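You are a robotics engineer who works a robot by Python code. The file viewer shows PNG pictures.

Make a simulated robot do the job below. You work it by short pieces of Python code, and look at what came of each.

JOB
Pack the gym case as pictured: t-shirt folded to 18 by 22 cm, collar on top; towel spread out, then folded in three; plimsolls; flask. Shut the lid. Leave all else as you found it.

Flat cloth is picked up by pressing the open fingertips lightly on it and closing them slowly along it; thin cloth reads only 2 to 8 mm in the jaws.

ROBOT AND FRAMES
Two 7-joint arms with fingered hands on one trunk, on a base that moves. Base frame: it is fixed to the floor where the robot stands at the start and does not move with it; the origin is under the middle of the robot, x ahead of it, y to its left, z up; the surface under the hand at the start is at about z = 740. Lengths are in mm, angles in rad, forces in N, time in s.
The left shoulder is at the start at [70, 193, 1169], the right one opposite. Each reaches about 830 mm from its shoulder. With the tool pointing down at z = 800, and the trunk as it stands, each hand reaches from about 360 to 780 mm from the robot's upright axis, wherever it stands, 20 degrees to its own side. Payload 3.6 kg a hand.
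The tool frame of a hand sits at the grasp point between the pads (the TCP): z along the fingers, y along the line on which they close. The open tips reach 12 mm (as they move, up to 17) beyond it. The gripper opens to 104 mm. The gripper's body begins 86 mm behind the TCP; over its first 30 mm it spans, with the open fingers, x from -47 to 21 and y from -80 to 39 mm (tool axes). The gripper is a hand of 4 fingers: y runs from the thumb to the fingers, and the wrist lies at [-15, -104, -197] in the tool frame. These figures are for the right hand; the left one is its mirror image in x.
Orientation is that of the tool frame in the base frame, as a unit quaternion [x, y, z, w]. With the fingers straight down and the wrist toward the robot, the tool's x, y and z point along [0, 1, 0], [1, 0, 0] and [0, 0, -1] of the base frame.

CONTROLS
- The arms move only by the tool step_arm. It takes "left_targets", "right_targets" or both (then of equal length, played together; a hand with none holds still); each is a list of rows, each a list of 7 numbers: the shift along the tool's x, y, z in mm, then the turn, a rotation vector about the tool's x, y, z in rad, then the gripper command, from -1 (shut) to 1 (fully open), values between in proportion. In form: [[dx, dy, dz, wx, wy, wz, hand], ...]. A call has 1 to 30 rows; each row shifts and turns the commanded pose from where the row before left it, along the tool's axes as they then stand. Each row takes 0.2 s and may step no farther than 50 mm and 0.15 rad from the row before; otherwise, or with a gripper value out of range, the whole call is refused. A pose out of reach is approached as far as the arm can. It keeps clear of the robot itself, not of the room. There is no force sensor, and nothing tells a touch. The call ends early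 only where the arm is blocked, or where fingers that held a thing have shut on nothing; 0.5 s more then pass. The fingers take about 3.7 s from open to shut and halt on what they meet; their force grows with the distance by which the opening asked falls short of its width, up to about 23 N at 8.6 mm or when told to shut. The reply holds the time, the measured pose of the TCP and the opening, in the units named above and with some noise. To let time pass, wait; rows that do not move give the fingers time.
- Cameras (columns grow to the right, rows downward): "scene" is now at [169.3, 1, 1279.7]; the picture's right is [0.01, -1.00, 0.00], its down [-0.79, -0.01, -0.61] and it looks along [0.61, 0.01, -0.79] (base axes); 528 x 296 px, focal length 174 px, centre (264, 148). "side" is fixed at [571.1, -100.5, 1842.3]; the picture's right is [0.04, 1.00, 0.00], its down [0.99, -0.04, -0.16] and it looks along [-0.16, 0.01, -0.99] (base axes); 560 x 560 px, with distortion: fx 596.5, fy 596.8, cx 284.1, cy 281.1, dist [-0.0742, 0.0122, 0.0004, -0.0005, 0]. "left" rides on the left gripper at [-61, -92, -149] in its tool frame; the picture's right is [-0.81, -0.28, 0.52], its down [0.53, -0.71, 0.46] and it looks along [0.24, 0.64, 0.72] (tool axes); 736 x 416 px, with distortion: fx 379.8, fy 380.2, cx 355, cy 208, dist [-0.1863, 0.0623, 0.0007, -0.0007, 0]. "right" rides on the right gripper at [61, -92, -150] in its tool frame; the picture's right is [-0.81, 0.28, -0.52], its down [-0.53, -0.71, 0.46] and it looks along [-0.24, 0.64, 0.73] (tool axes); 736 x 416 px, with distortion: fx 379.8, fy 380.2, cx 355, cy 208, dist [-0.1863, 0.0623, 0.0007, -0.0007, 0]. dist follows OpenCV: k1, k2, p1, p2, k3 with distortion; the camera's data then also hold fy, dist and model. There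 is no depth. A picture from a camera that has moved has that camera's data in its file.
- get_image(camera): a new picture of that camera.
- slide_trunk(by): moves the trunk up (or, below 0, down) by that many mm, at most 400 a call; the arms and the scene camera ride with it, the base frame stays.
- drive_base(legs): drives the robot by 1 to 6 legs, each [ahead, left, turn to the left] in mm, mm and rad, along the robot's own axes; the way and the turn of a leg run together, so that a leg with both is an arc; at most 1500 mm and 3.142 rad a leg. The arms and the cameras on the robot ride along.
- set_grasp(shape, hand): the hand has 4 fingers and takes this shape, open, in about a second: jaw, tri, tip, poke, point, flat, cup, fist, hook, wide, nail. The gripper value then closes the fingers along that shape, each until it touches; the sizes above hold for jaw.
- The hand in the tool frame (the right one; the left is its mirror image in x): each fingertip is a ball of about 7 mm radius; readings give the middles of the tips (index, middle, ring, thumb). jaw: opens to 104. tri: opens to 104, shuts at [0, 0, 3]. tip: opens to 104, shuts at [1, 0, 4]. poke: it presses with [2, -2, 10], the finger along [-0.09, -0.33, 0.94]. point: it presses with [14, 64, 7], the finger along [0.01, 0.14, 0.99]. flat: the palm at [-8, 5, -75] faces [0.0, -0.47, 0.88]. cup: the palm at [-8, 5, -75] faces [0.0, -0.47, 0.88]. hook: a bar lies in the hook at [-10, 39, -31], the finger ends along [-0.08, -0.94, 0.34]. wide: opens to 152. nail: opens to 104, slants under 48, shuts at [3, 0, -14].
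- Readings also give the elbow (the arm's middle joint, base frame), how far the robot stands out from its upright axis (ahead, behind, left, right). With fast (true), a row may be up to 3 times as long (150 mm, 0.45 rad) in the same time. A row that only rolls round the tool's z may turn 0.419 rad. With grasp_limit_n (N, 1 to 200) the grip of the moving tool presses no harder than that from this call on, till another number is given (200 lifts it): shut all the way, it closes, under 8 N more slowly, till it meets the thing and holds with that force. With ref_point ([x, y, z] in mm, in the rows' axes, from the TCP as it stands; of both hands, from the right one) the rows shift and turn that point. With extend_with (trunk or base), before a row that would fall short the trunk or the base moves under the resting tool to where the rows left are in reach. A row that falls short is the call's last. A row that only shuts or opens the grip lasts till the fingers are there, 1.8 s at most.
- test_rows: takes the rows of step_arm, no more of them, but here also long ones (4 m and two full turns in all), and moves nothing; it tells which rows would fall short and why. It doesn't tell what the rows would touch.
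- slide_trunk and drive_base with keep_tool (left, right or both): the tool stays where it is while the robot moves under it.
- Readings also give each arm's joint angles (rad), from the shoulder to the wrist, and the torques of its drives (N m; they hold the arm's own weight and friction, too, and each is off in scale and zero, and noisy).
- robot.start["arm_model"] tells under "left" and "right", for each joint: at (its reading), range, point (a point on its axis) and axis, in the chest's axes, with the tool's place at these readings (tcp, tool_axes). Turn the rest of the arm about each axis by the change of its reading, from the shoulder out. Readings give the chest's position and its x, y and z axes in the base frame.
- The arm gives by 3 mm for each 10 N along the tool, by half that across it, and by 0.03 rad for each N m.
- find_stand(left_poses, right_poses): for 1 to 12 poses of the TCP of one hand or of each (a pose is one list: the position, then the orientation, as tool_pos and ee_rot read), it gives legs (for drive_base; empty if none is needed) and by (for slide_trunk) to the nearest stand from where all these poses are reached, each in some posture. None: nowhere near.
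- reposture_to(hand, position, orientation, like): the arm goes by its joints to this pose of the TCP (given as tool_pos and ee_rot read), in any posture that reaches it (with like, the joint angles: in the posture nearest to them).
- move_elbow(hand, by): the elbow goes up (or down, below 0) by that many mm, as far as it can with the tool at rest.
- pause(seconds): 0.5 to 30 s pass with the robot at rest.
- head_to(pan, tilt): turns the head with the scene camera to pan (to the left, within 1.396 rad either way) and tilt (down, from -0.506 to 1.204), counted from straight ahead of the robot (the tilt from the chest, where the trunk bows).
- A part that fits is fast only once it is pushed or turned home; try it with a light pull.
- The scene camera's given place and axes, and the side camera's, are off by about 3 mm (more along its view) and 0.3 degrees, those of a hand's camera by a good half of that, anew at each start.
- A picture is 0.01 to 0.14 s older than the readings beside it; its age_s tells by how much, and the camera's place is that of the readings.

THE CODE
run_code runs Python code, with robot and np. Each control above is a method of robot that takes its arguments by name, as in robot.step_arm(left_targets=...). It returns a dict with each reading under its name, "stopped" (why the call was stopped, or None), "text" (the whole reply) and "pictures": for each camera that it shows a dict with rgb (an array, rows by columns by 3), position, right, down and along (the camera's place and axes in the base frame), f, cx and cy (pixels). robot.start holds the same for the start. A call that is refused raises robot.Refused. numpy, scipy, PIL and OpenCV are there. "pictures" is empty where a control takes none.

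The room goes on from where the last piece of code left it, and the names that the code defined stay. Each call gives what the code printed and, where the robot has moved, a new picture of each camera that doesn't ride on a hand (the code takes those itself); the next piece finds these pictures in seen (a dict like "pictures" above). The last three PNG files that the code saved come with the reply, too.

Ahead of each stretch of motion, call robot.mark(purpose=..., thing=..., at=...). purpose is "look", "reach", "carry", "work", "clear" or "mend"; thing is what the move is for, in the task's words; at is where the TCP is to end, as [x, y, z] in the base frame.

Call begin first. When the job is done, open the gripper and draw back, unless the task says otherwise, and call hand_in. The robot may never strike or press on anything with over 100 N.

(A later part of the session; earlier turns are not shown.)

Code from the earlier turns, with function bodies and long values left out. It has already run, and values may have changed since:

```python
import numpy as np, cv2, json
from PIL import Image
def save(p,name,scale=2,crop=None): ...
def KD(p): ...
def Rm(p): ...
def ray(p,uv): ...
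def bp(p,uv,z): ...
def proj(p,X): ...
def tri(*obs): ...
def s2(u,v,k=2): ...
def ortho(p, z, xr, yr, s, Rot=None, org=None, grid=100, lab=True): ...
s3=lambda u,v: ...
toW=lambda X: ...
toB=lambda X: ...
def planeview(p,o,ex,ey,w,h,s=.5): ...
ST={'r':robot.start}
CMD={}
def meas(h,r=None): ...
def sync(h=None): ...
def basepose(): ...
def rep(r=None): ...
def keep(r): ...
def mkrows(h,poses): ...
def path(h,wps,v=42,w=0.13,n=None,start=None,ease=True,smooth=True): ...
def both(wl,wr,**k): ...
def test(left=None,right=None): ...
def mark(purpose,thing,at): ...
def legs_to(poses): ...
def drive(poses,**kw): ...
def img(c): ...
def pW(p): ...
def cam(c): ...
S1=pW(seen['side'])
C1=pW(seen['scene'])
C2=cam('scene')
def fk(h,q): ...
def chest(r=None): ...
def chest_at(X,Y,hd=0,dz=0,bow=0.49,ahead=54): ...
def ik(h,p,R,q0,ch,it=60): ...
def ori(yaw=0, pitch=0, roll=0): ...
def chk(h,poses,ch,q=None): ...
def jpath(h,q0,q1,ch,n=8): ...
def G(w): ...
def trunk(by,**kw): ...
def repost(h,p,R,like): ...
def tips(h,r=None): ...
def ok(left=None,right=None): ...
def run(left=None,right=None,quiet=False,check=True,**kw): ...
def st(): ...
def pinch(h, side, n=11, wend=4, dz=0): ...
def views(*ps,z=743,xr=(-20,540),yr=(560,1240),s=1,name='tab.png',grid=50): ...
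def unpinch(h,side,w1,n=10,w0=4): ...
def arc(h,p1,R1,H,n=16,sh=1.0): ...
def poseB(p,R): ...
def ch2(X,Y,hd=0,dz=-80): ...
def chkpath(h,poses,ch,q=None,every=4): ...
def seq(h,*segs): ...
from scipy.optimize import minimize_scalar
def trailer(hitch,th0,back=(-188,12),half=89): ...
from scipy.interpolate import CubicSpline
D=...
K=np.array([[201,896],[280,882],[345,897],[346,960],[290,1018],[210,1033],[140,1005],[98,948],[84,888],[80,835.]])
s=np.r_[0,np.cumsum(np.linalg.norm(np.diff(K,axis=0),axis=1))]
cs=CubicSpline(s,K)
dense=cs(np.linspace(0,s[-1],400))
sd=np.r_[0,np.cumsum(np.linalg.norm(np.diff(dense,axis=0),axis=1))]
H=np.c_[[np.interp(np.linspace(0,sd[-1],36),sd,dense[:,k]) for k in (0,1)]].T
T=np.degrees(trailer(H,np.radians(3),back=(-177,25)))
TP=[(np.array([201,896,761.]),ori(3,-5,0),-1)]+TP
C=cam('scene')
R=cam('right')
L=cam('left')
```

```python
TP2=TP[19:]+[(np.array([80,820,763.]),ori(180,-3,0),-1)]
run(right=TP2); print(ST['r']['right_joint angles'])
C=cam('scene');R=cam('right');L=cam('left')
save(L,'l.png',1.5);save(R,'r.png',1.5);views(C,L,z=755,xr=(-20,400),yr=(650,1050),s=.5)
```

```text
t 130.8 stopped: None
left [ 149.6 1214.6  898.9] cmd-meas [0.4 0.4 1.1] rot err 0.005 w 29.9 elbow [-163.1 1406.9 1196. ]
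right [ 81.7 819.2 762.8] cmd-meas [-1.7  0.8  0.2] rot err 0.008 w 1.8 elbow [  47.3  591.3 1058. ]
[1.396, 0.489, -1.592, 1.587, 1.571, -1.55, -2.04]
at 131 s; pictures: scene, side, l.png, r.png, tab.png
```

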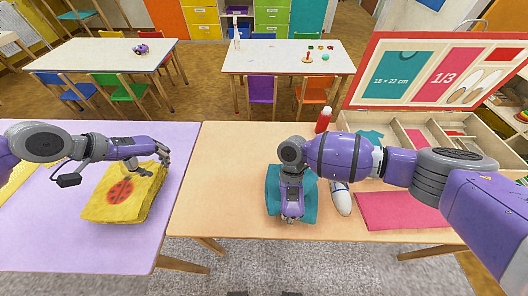

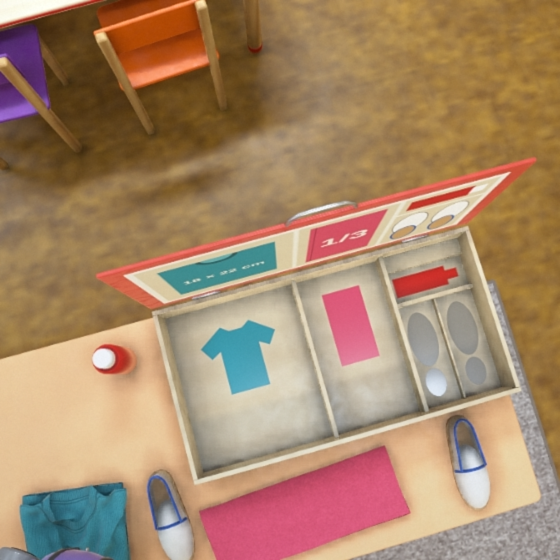

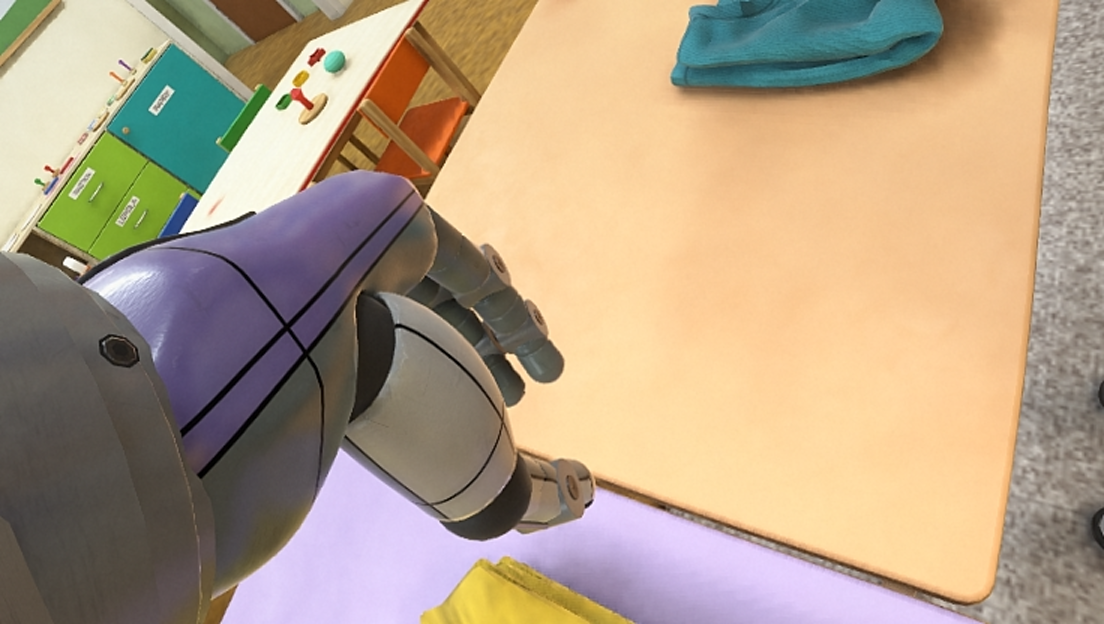

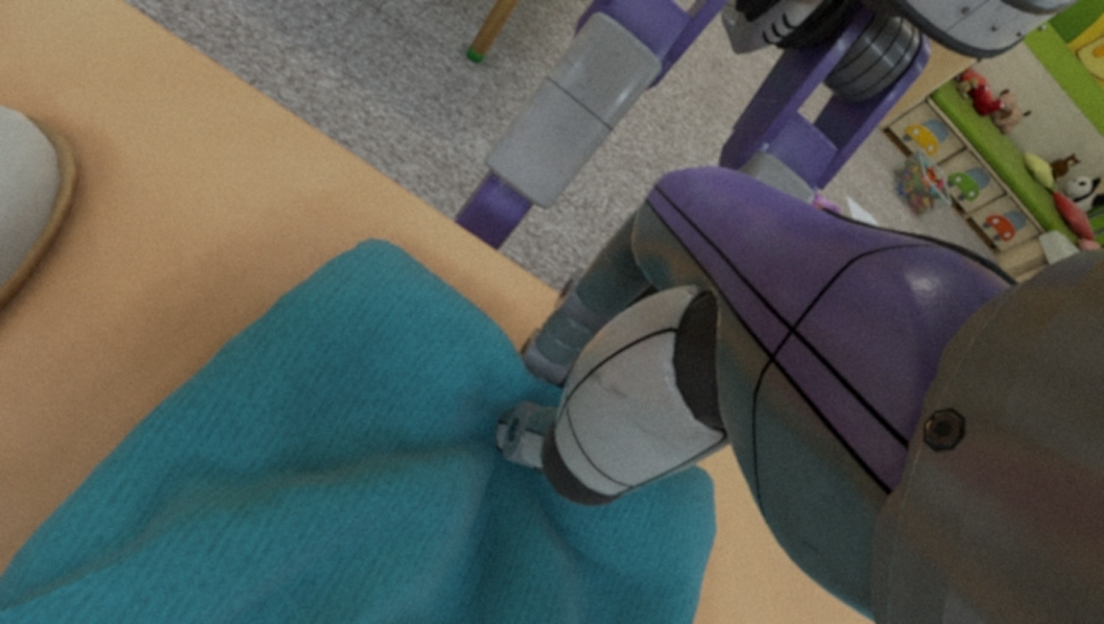

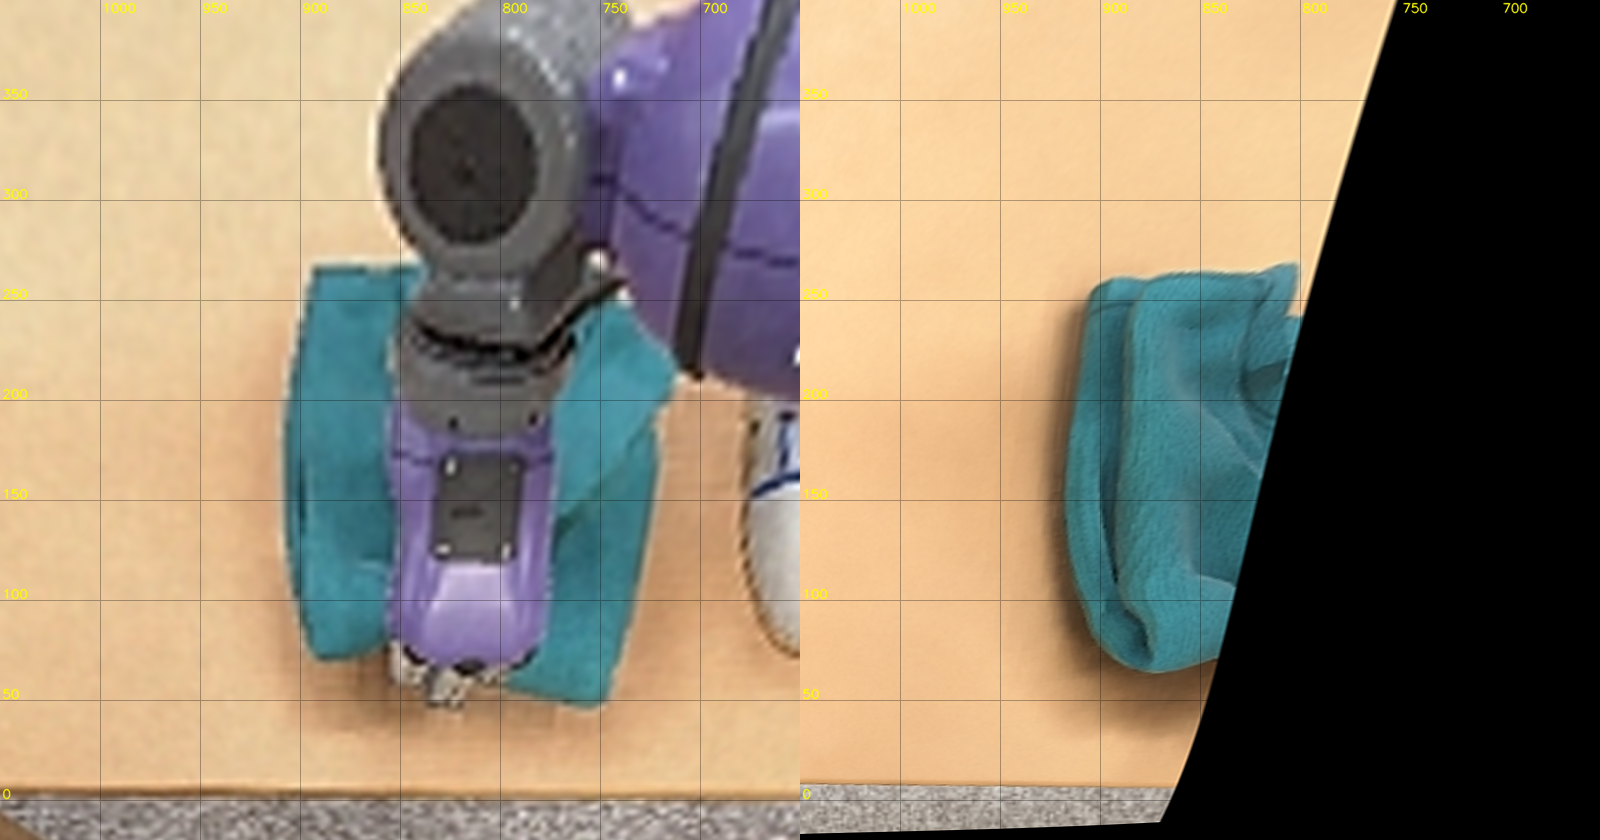

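```python
mark('clear','t-shirt, turned',[200,760,880])
rp=unpinch('right',-1,34,n=7)
rp+=path('right',[([66,820,800],),([110,800,850],ori(130,0,0)),([170,765,875],ori(30,0,4),G(30))],start=rp[-1],w=.14)
lp=[tuple(CMD['left'])]*10+path('left',[([170,1000,885],ori(-35,0,-4))],n=len(rp)-10)
run(left=lp,right=rp)
C=cam('scene');R=cam('right');L=cam('left');S=cam('side')
save(L,'l.png',1.5);save(R,'r.png',1.5);views(C,S,z=760,xr=(-20,400),yr=(600,1050),s=.5)
for h in ('left','right'): print(ST['r'][h+'_joint angles'])
```

```text
t 137.0 stopped: None
left [ 169.7 1000.   884.4] cmd-meas [ 0.3 -0.   0.6] rot err 0.007 w 29.9 elbow [ -51.  1329.6 1068. ]
right [171.2 765.  875.6] cmd-meas [-1.2  0.  -0.6] rot err 0.006 w 29.9 elbow [ -64.8  449.6 1104. ]
[1.112, 0.92, -1.065, 2.189, 0.768, -1.068, 0.572]
[1.187, 1.079, -1.196, 2.199, 0.747, -0.939, 0.689]
at 137 s; pictures: scene, side, l.png, r.png, tab.png
```

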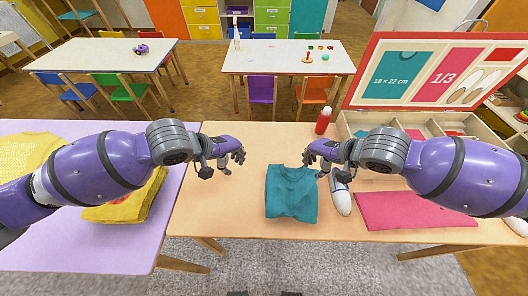

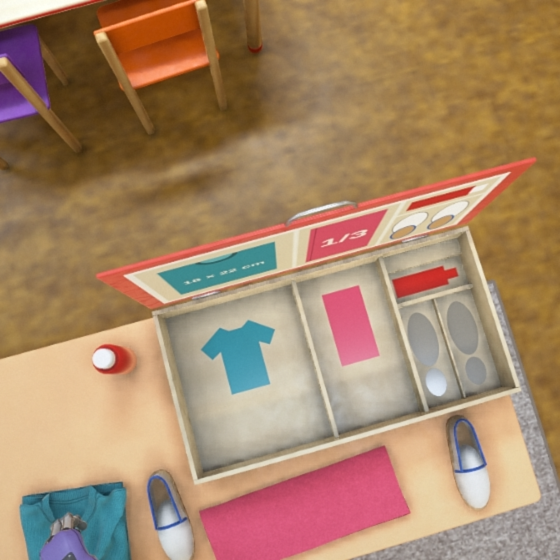

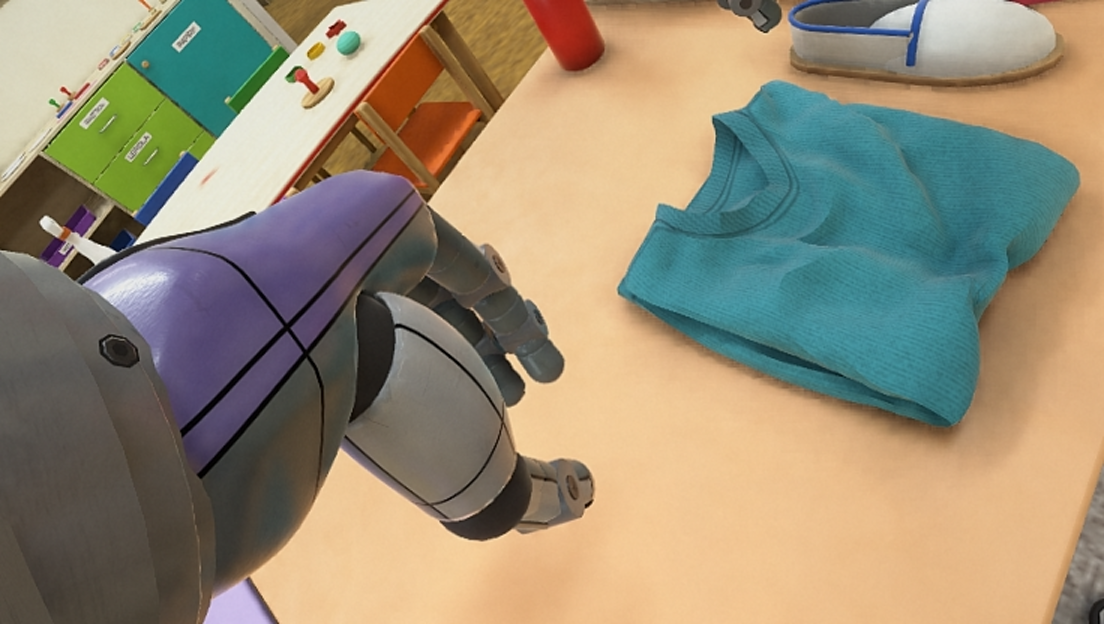

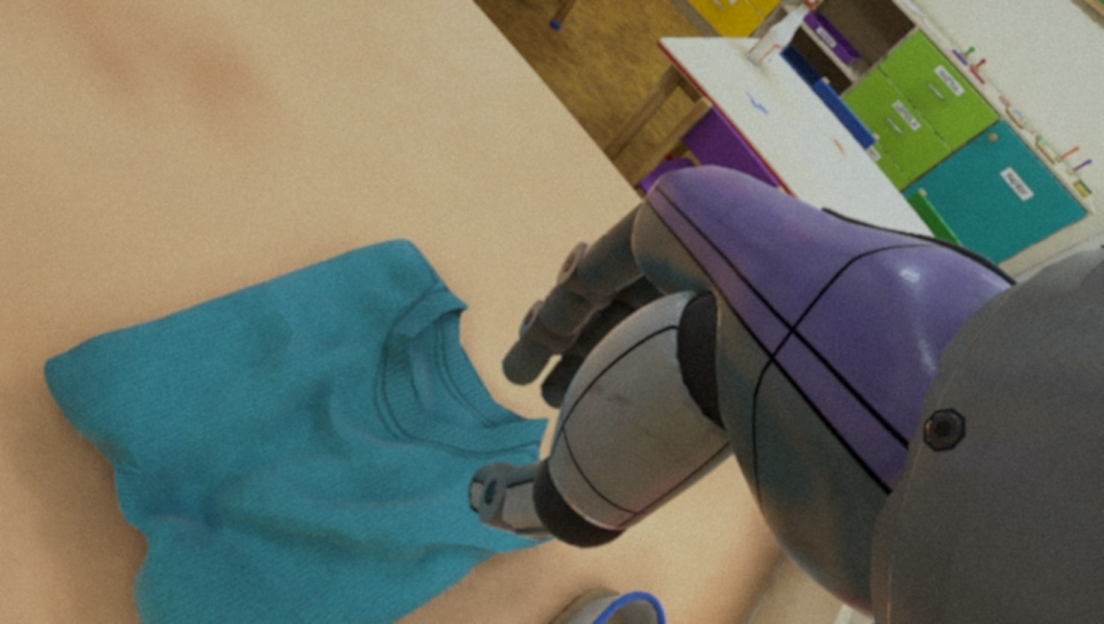

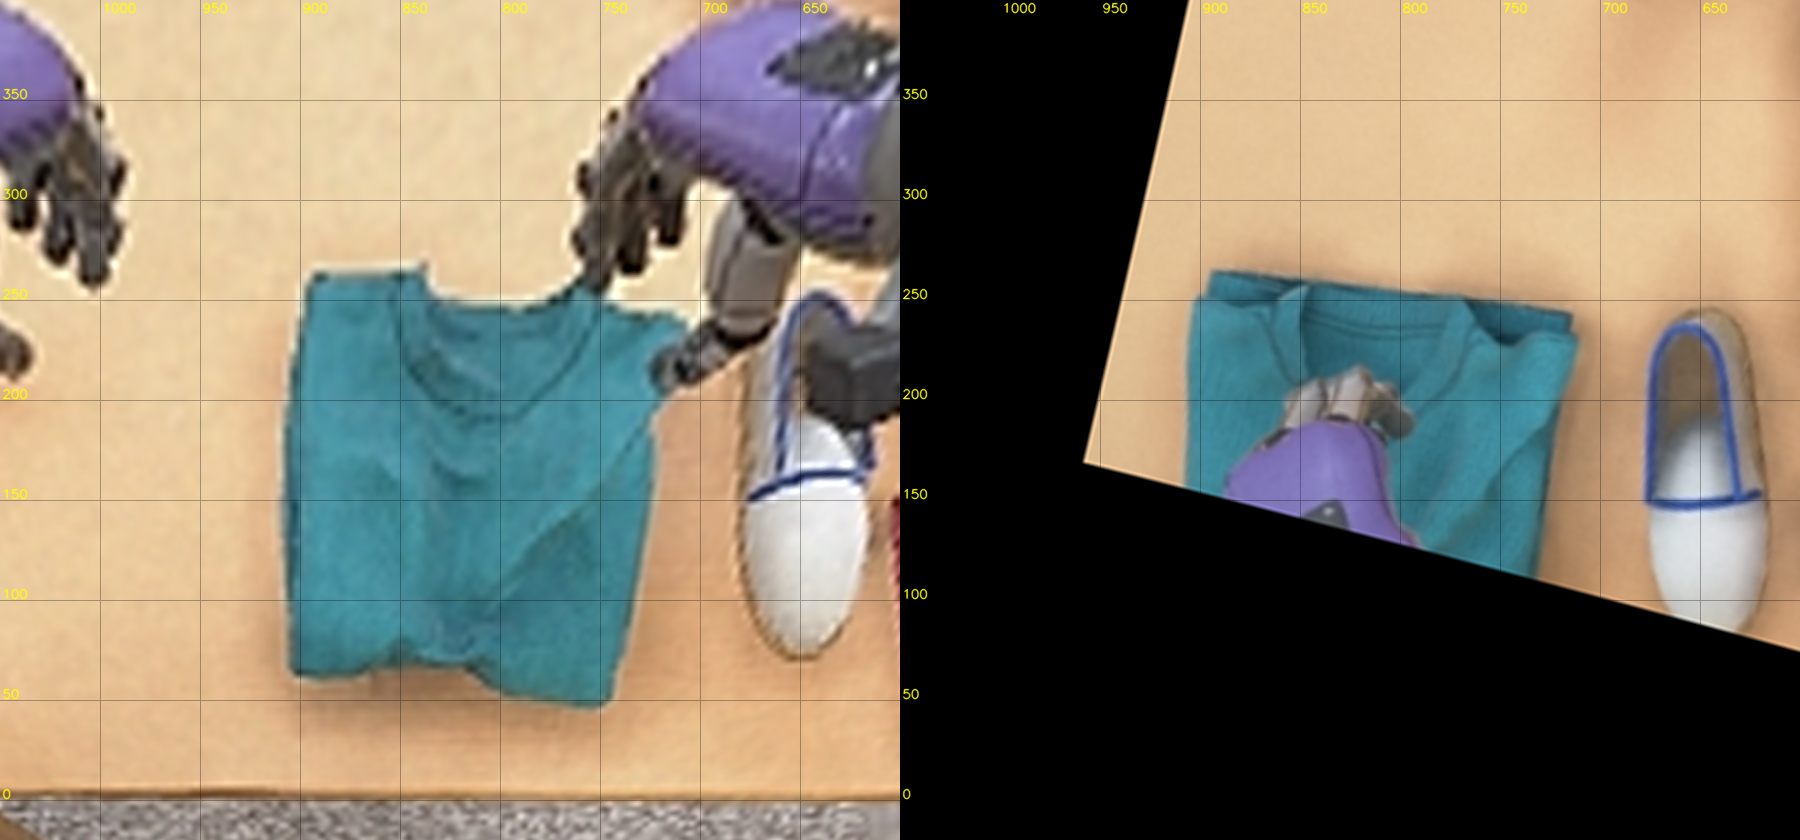

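```python
Image.fromarray(np.vstack([ortho(p,815,(180,560),(-40,620),.6,grid=50) for p in (S1,C2,C1)])[:,:]).save('tab.png')
Image.fromarray(ortho(S1,746,(180,560),(-40,620),.45,grid=50)).save('z.png')
```

```text
at 137 s; pictures: tab.png, z.png
```

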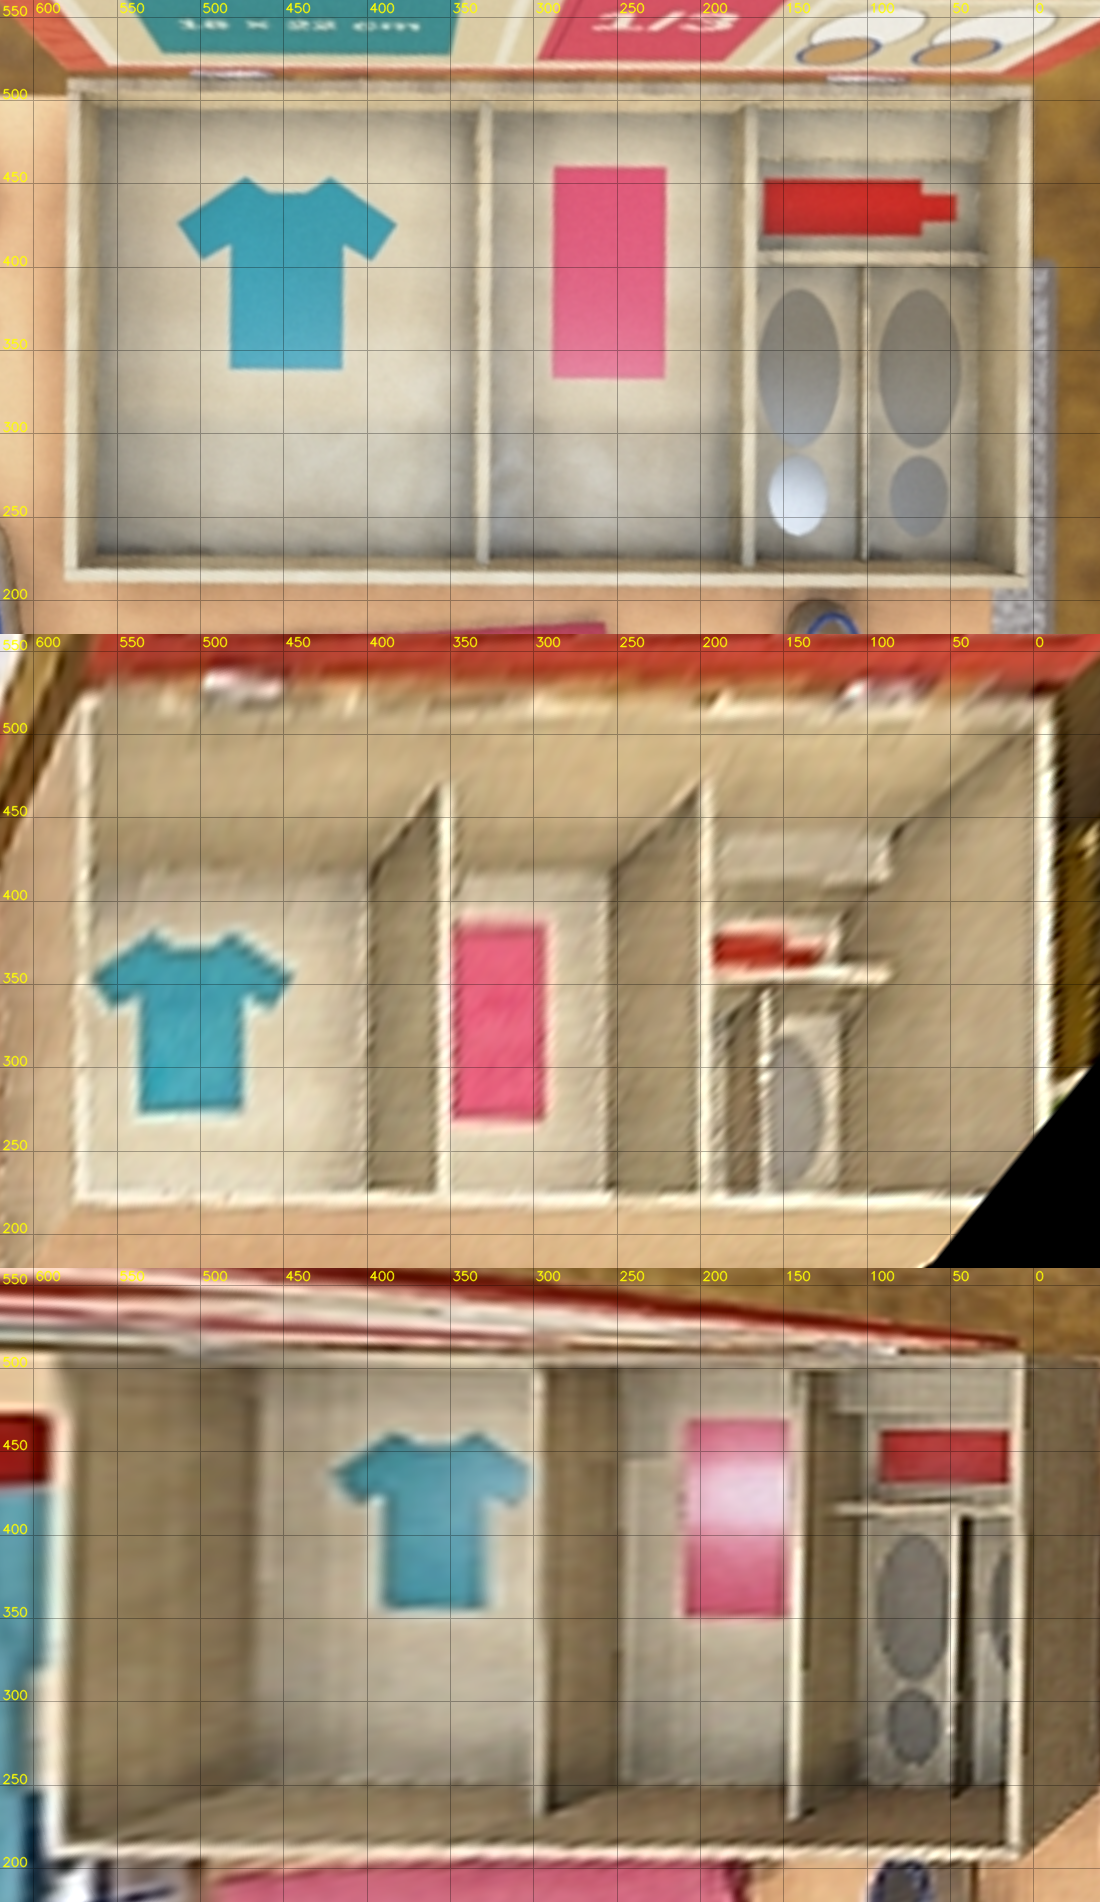

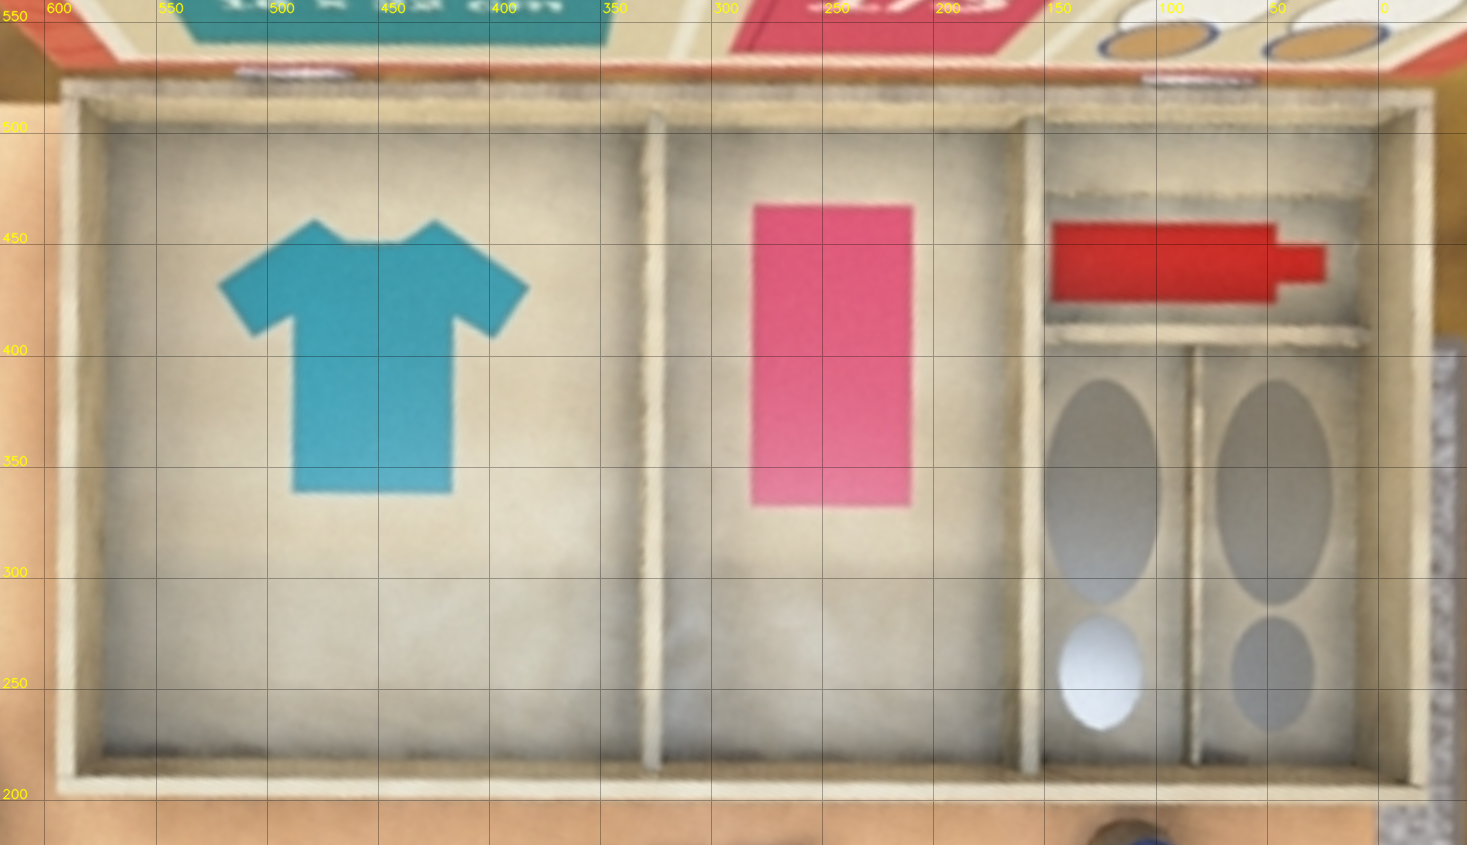

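```python
mark('reach','t-shirt, both far corners (shoulder and hem together)',[241,876,757])
D=both([([235,885,830],ori(-26,-9,-3),G(36)),([241,876,795],ori(-25,-11,-3))],[([218,745,830],ori(13,-9,3),G(36)),([223,742,795],ori(11,-11,3))],v=30)
run(**D); st()
R=cam('right');L=cam('left');S=cam('side')
save(L,'l.png',1.5);save(R,'r.png',1.5)
Image.fromarray(np.hstack([ortho(p,757,(130,330),(680,930),.28,grid=20) for p in (L,R)])).save('z.png')
```

```text
t 138.9 stopped: None
left [240.2 875.9 793.7] cmd-meas [0.8 0.1 1.3] rot err 0.005 w 34.9 elbow [  31.5 1167.9 1015. ]
right [224.8 741.9 796. ] cmd-meas [-1.8  0.1 -1. ] rot err 0.008 w 34.9 elbow [ -27.9  496.2 1062. ]
left tips [[-6.4, 23.2, 3.7], [11.3, 25.0, 3.8], [27.6, 25.2, -0.6], [0.4, -24.7, 2.5]] 
  W [[257.5, 860.5, 786.0], [266.4, 875.9, 784.7], [274.2, 890.4, 788.2], [218.0, 886.7, 795.9]] tau [14.58, 1.8, 6.24, 2.53, -0.41, 0.44, 0.0]
right tips [[6.2, 25.6, 4.7], [-10.6, 25.2, 3.6], [-27.6, 25.6, 0.3], [0.0, -26.6, 1.6]] 
  W [[247.5, 752.9, 786.9], [250.4, 736.3, 787.3], [254.5, 719.6, 789.7], [198.8, 736.9, 799.4]] tau [11.67, 4.25, 5.3, 3.2, -0.3, 0.47, 0.07]
at 139 s; pictures: scene, side, l.png, r.png, z.png
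```

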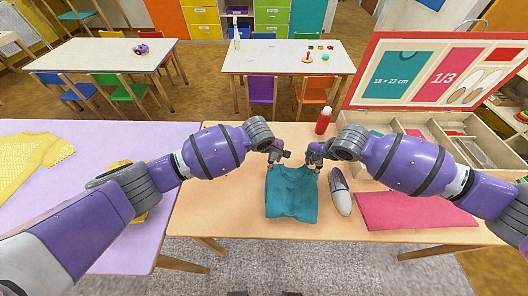

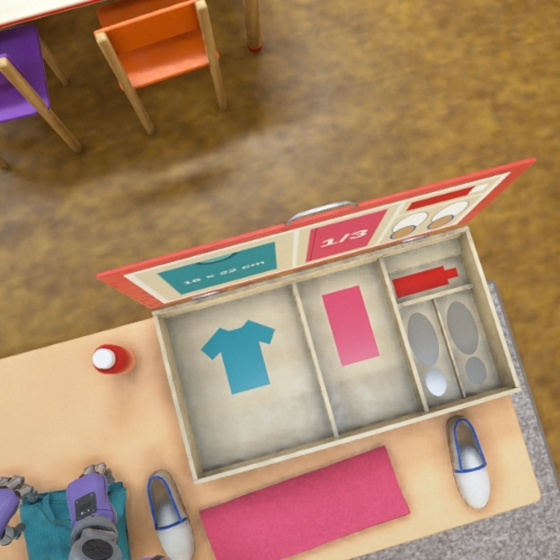

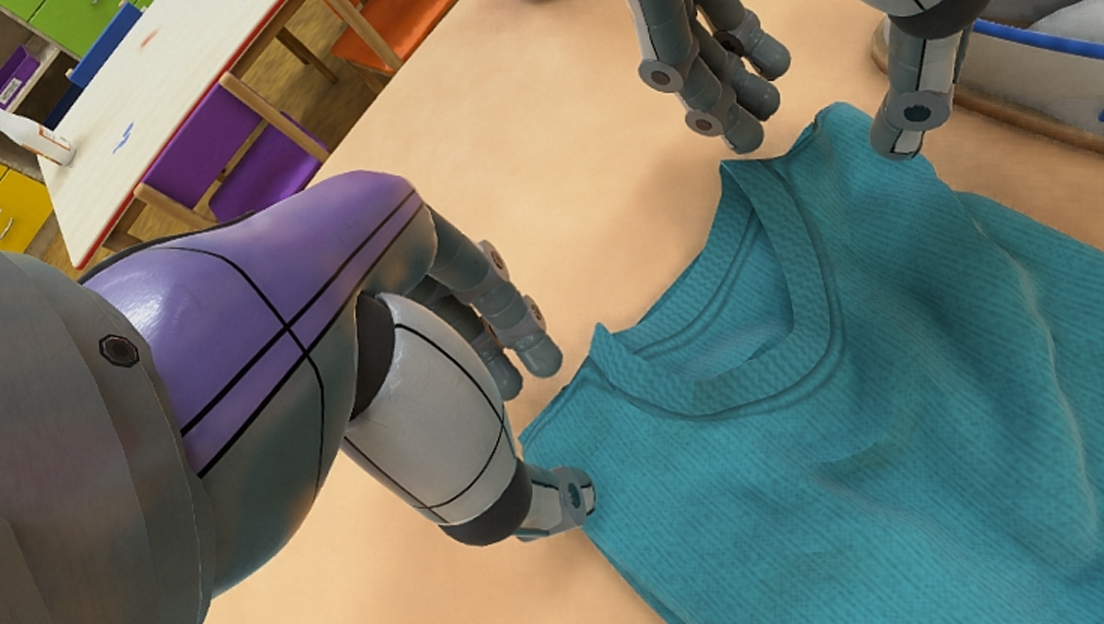

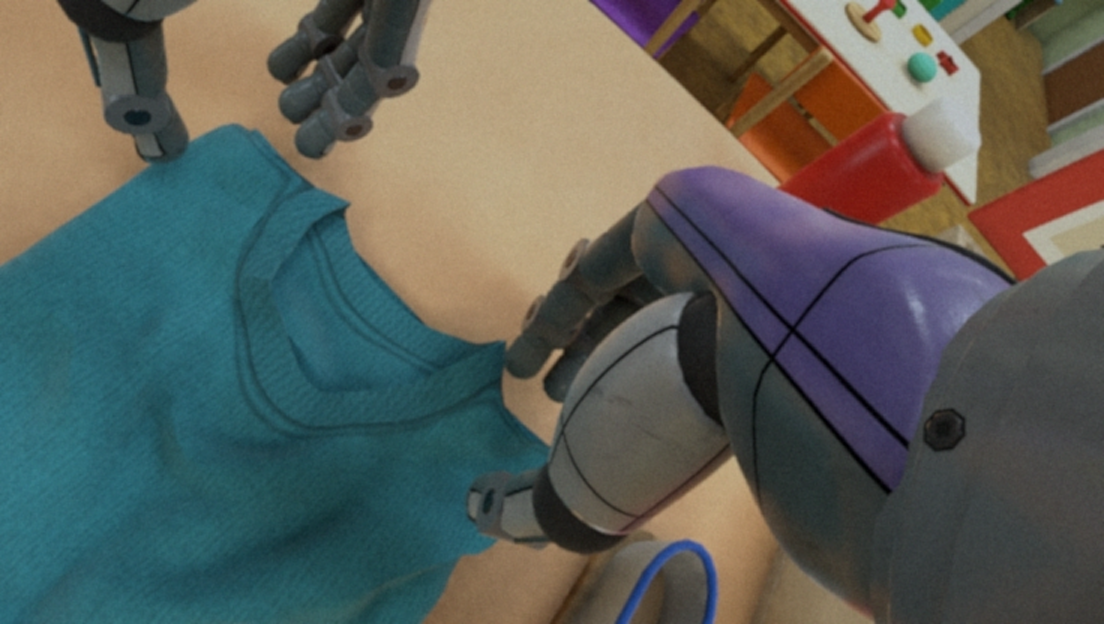

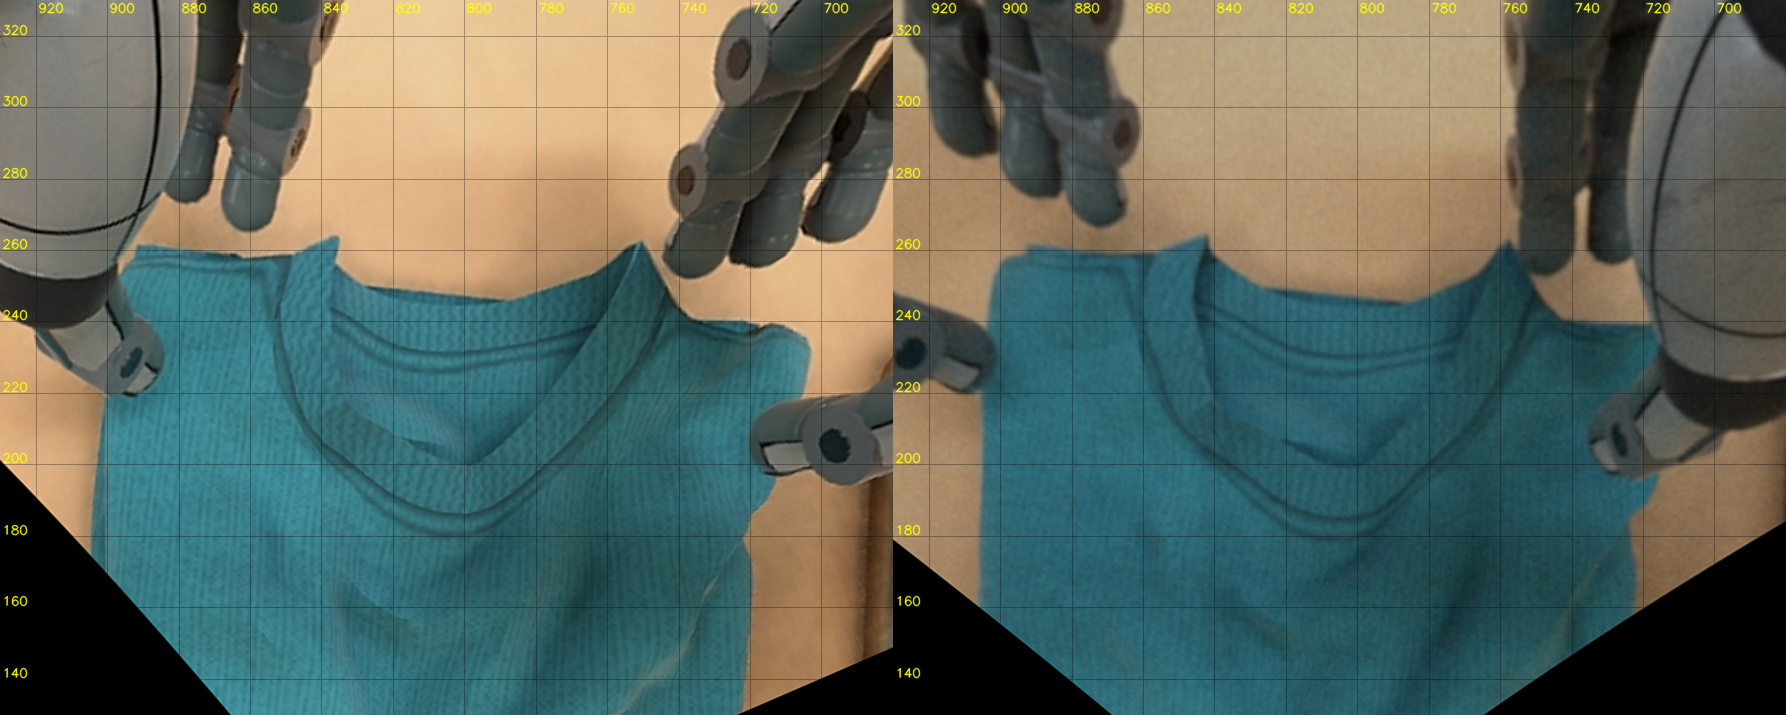

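```python
run(**both([([241,876,754.5],ori(-25,-9,-3))],[([221,740,752],ori(11,-7,3))],v=10),quiet=True); st()
run(left=pinch('left',0,n=10),right=pinch('right',0,n=10)); st()
R=cam('right');L=cam('left');S=cam('side')
save(L,'l.png',1.5);save(R,'r.png',1.5);save(S,'s.png',6,(0,440,160,560))
```

```text
left tips [[-6.7, 22.8, 3.2], [11.3, 25.0, 3.8], [27.6, 25.2, -0.6], [0.4, -24.7, 2.5]] 
  W [[258.7, 859.0, 750.7], [268.1, 874.4, 748.8], [275.8, 889.1, 752.2], [219.3, 885.5, 758.1]] tau [9.54, 2.33, 3.75, 2.69, -0.28, 0.01, 0.09]
right tips [[6.4, 23.3, 4.1], [-10.6, 25.2, 3.6], [-27.6, 25.6, 0.3], [0.0, -26.6, 1.6]] 
  W [[245.5, 751.6, 750.4], [250.6, 735.3, 749.9], [254.5, 718.6, 752.4], [198.3, 735.7, 758.2]] tau [7.31, 5.39, 2.68, 1.75, -0.03, -0.3, -0.08]
t 144.1 stopped: None
left [241.3 874.9 755.7] cmd-meas [-0.3  1.1 -1.2] rot err 0.008 w 6.5 elbow [  20.2 1163.4 1001. ]
right [224.7 740.  756.2] cmd-meas [-3.7 -0.  -4.2] rot err 0.012 w 7.9 elbow [ -38.6  498.8 1047. ]
left tips [[-7.9, 9.9, 3.9], [11.4, 10.1, 3.3], [27.5, 6.1, 0.2], [-2.5, -6.9, 1.0]] 
  W [[246.3, 863.7, 750.7], [254.6, 881.1, 750.4], [258.2, 897.3, 753.3], [233.9, 875.6, 755.9]] tau [11.4, 2.49, 4.67, 2.69, -0.36, 0.12, -0.03]
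right tips [[8.0, 11.7, 3.9], [-9.3, 10.8, 2.6], [-28.5, 6.9, 1.0], [2.3, -5.8, 0.7]] 
  W [[234.1, 750.2, 751.3], [236.6, 733.0, 752.0], [236.6, 713.4, 753.2], [218.5, 741.2, 756.3]] tau [7.92, 3.93, 3.06, 2.33, 0.24, 0.09, -0.02]
at 144 s; pictures: scene, side, l.png, r.png, s.png
```

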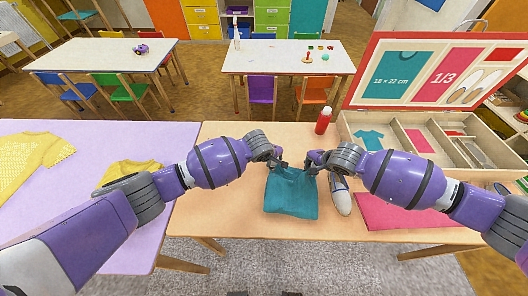

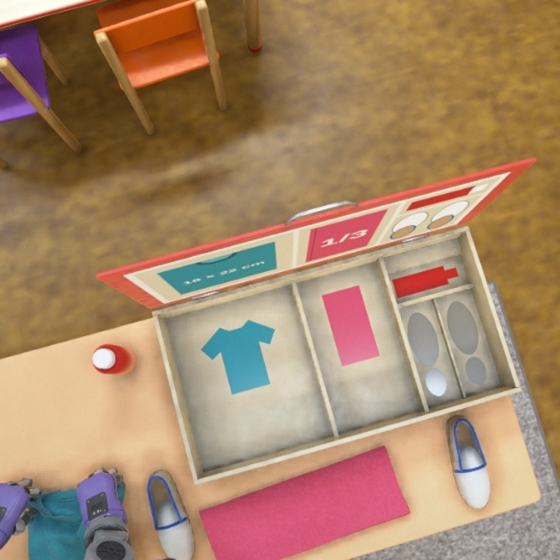

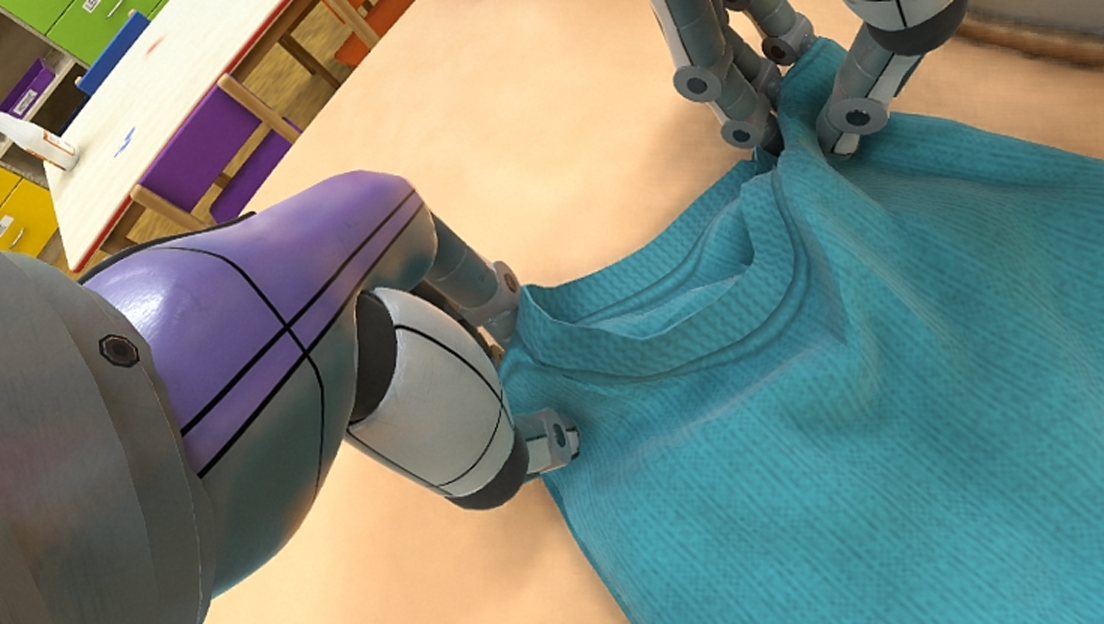

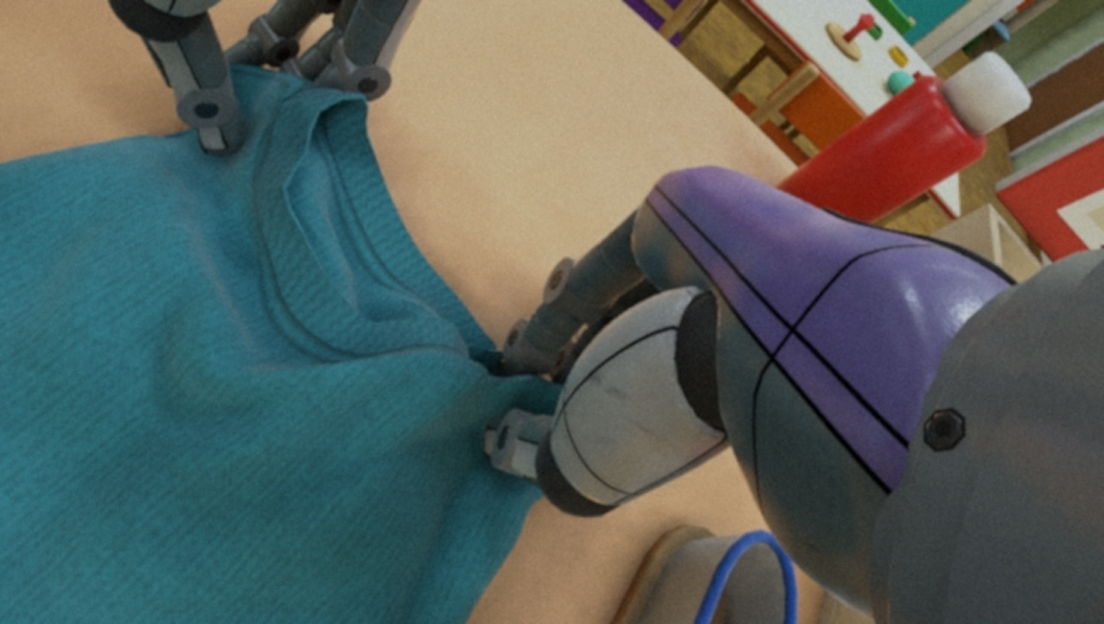

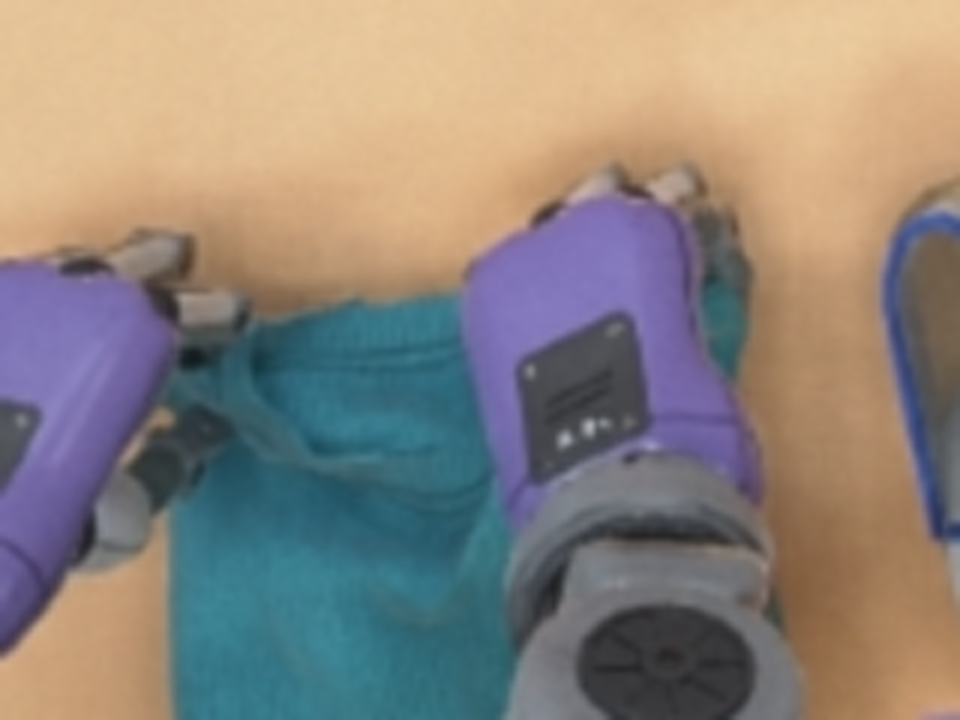

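```python
mark('carry','t-shirt into its compartment',[455,452,775])
run(**both([([236,877,790],ori(-24,-6,-3)),([205,881,850],ori(-22,-2,-3))],[([218,741,790],ori(12,-5,3)),([195,744,850],ori(14,-2,3))],v=20)); st()
R=cam('right');L=cam('left');S=cam('side');C=cam('scene')
save(L,'l.png',1.5);save(R,'r.png',1.5);save(S,'s.png',6,(0,440,160,560))
```

```text
t 146.0 stopped: None
left [204.8 881.4 849.6] cmd-meas [ 0.2 -0.4  0.4] rot err 0.003 w 2.9 elbow [  10.6 1204.8 1009. ]
right [196.1 744.6 851.3] cmd-meas [-1.1 -0.6 -1.3] rot err 0.009 w 6.5 elbow [ -58.7  462.5 1083. ]
left tips [[-1.1, 10.8, 3.8], [10.1, 9.1, 4.3], [27.9, 4.0, 1.0], [1.5, -7.4, 1.9]] 
  W [[214.2, 876.2, 845.5], [216.8, 887.2, 844.5], [218.8, 905.8, 847.0], [198.4, 885.5, 847.9]] tau [12.45, 1.68, 6.2, 2.05, -0.54, 0.27, 0.07]
right tips [[5.2, 13.4, 4.9], [-9.5, 9.9, 3.0], [-27.9, 5.2, 0.8], [0.8, -5.9, 1.3]] 
  W [[207.7, 753.0, 846.2], [207.9, 737.9, 847.5], [207.8, 718.8, 849.1], [190.2, 744.0, 850.2]] tau [10.72, 4.92, 5.74, 2.67, -0.29, 0.44, -0.03]
at 147 s; pictures: scene, side, l.png, r.png, s.png
```

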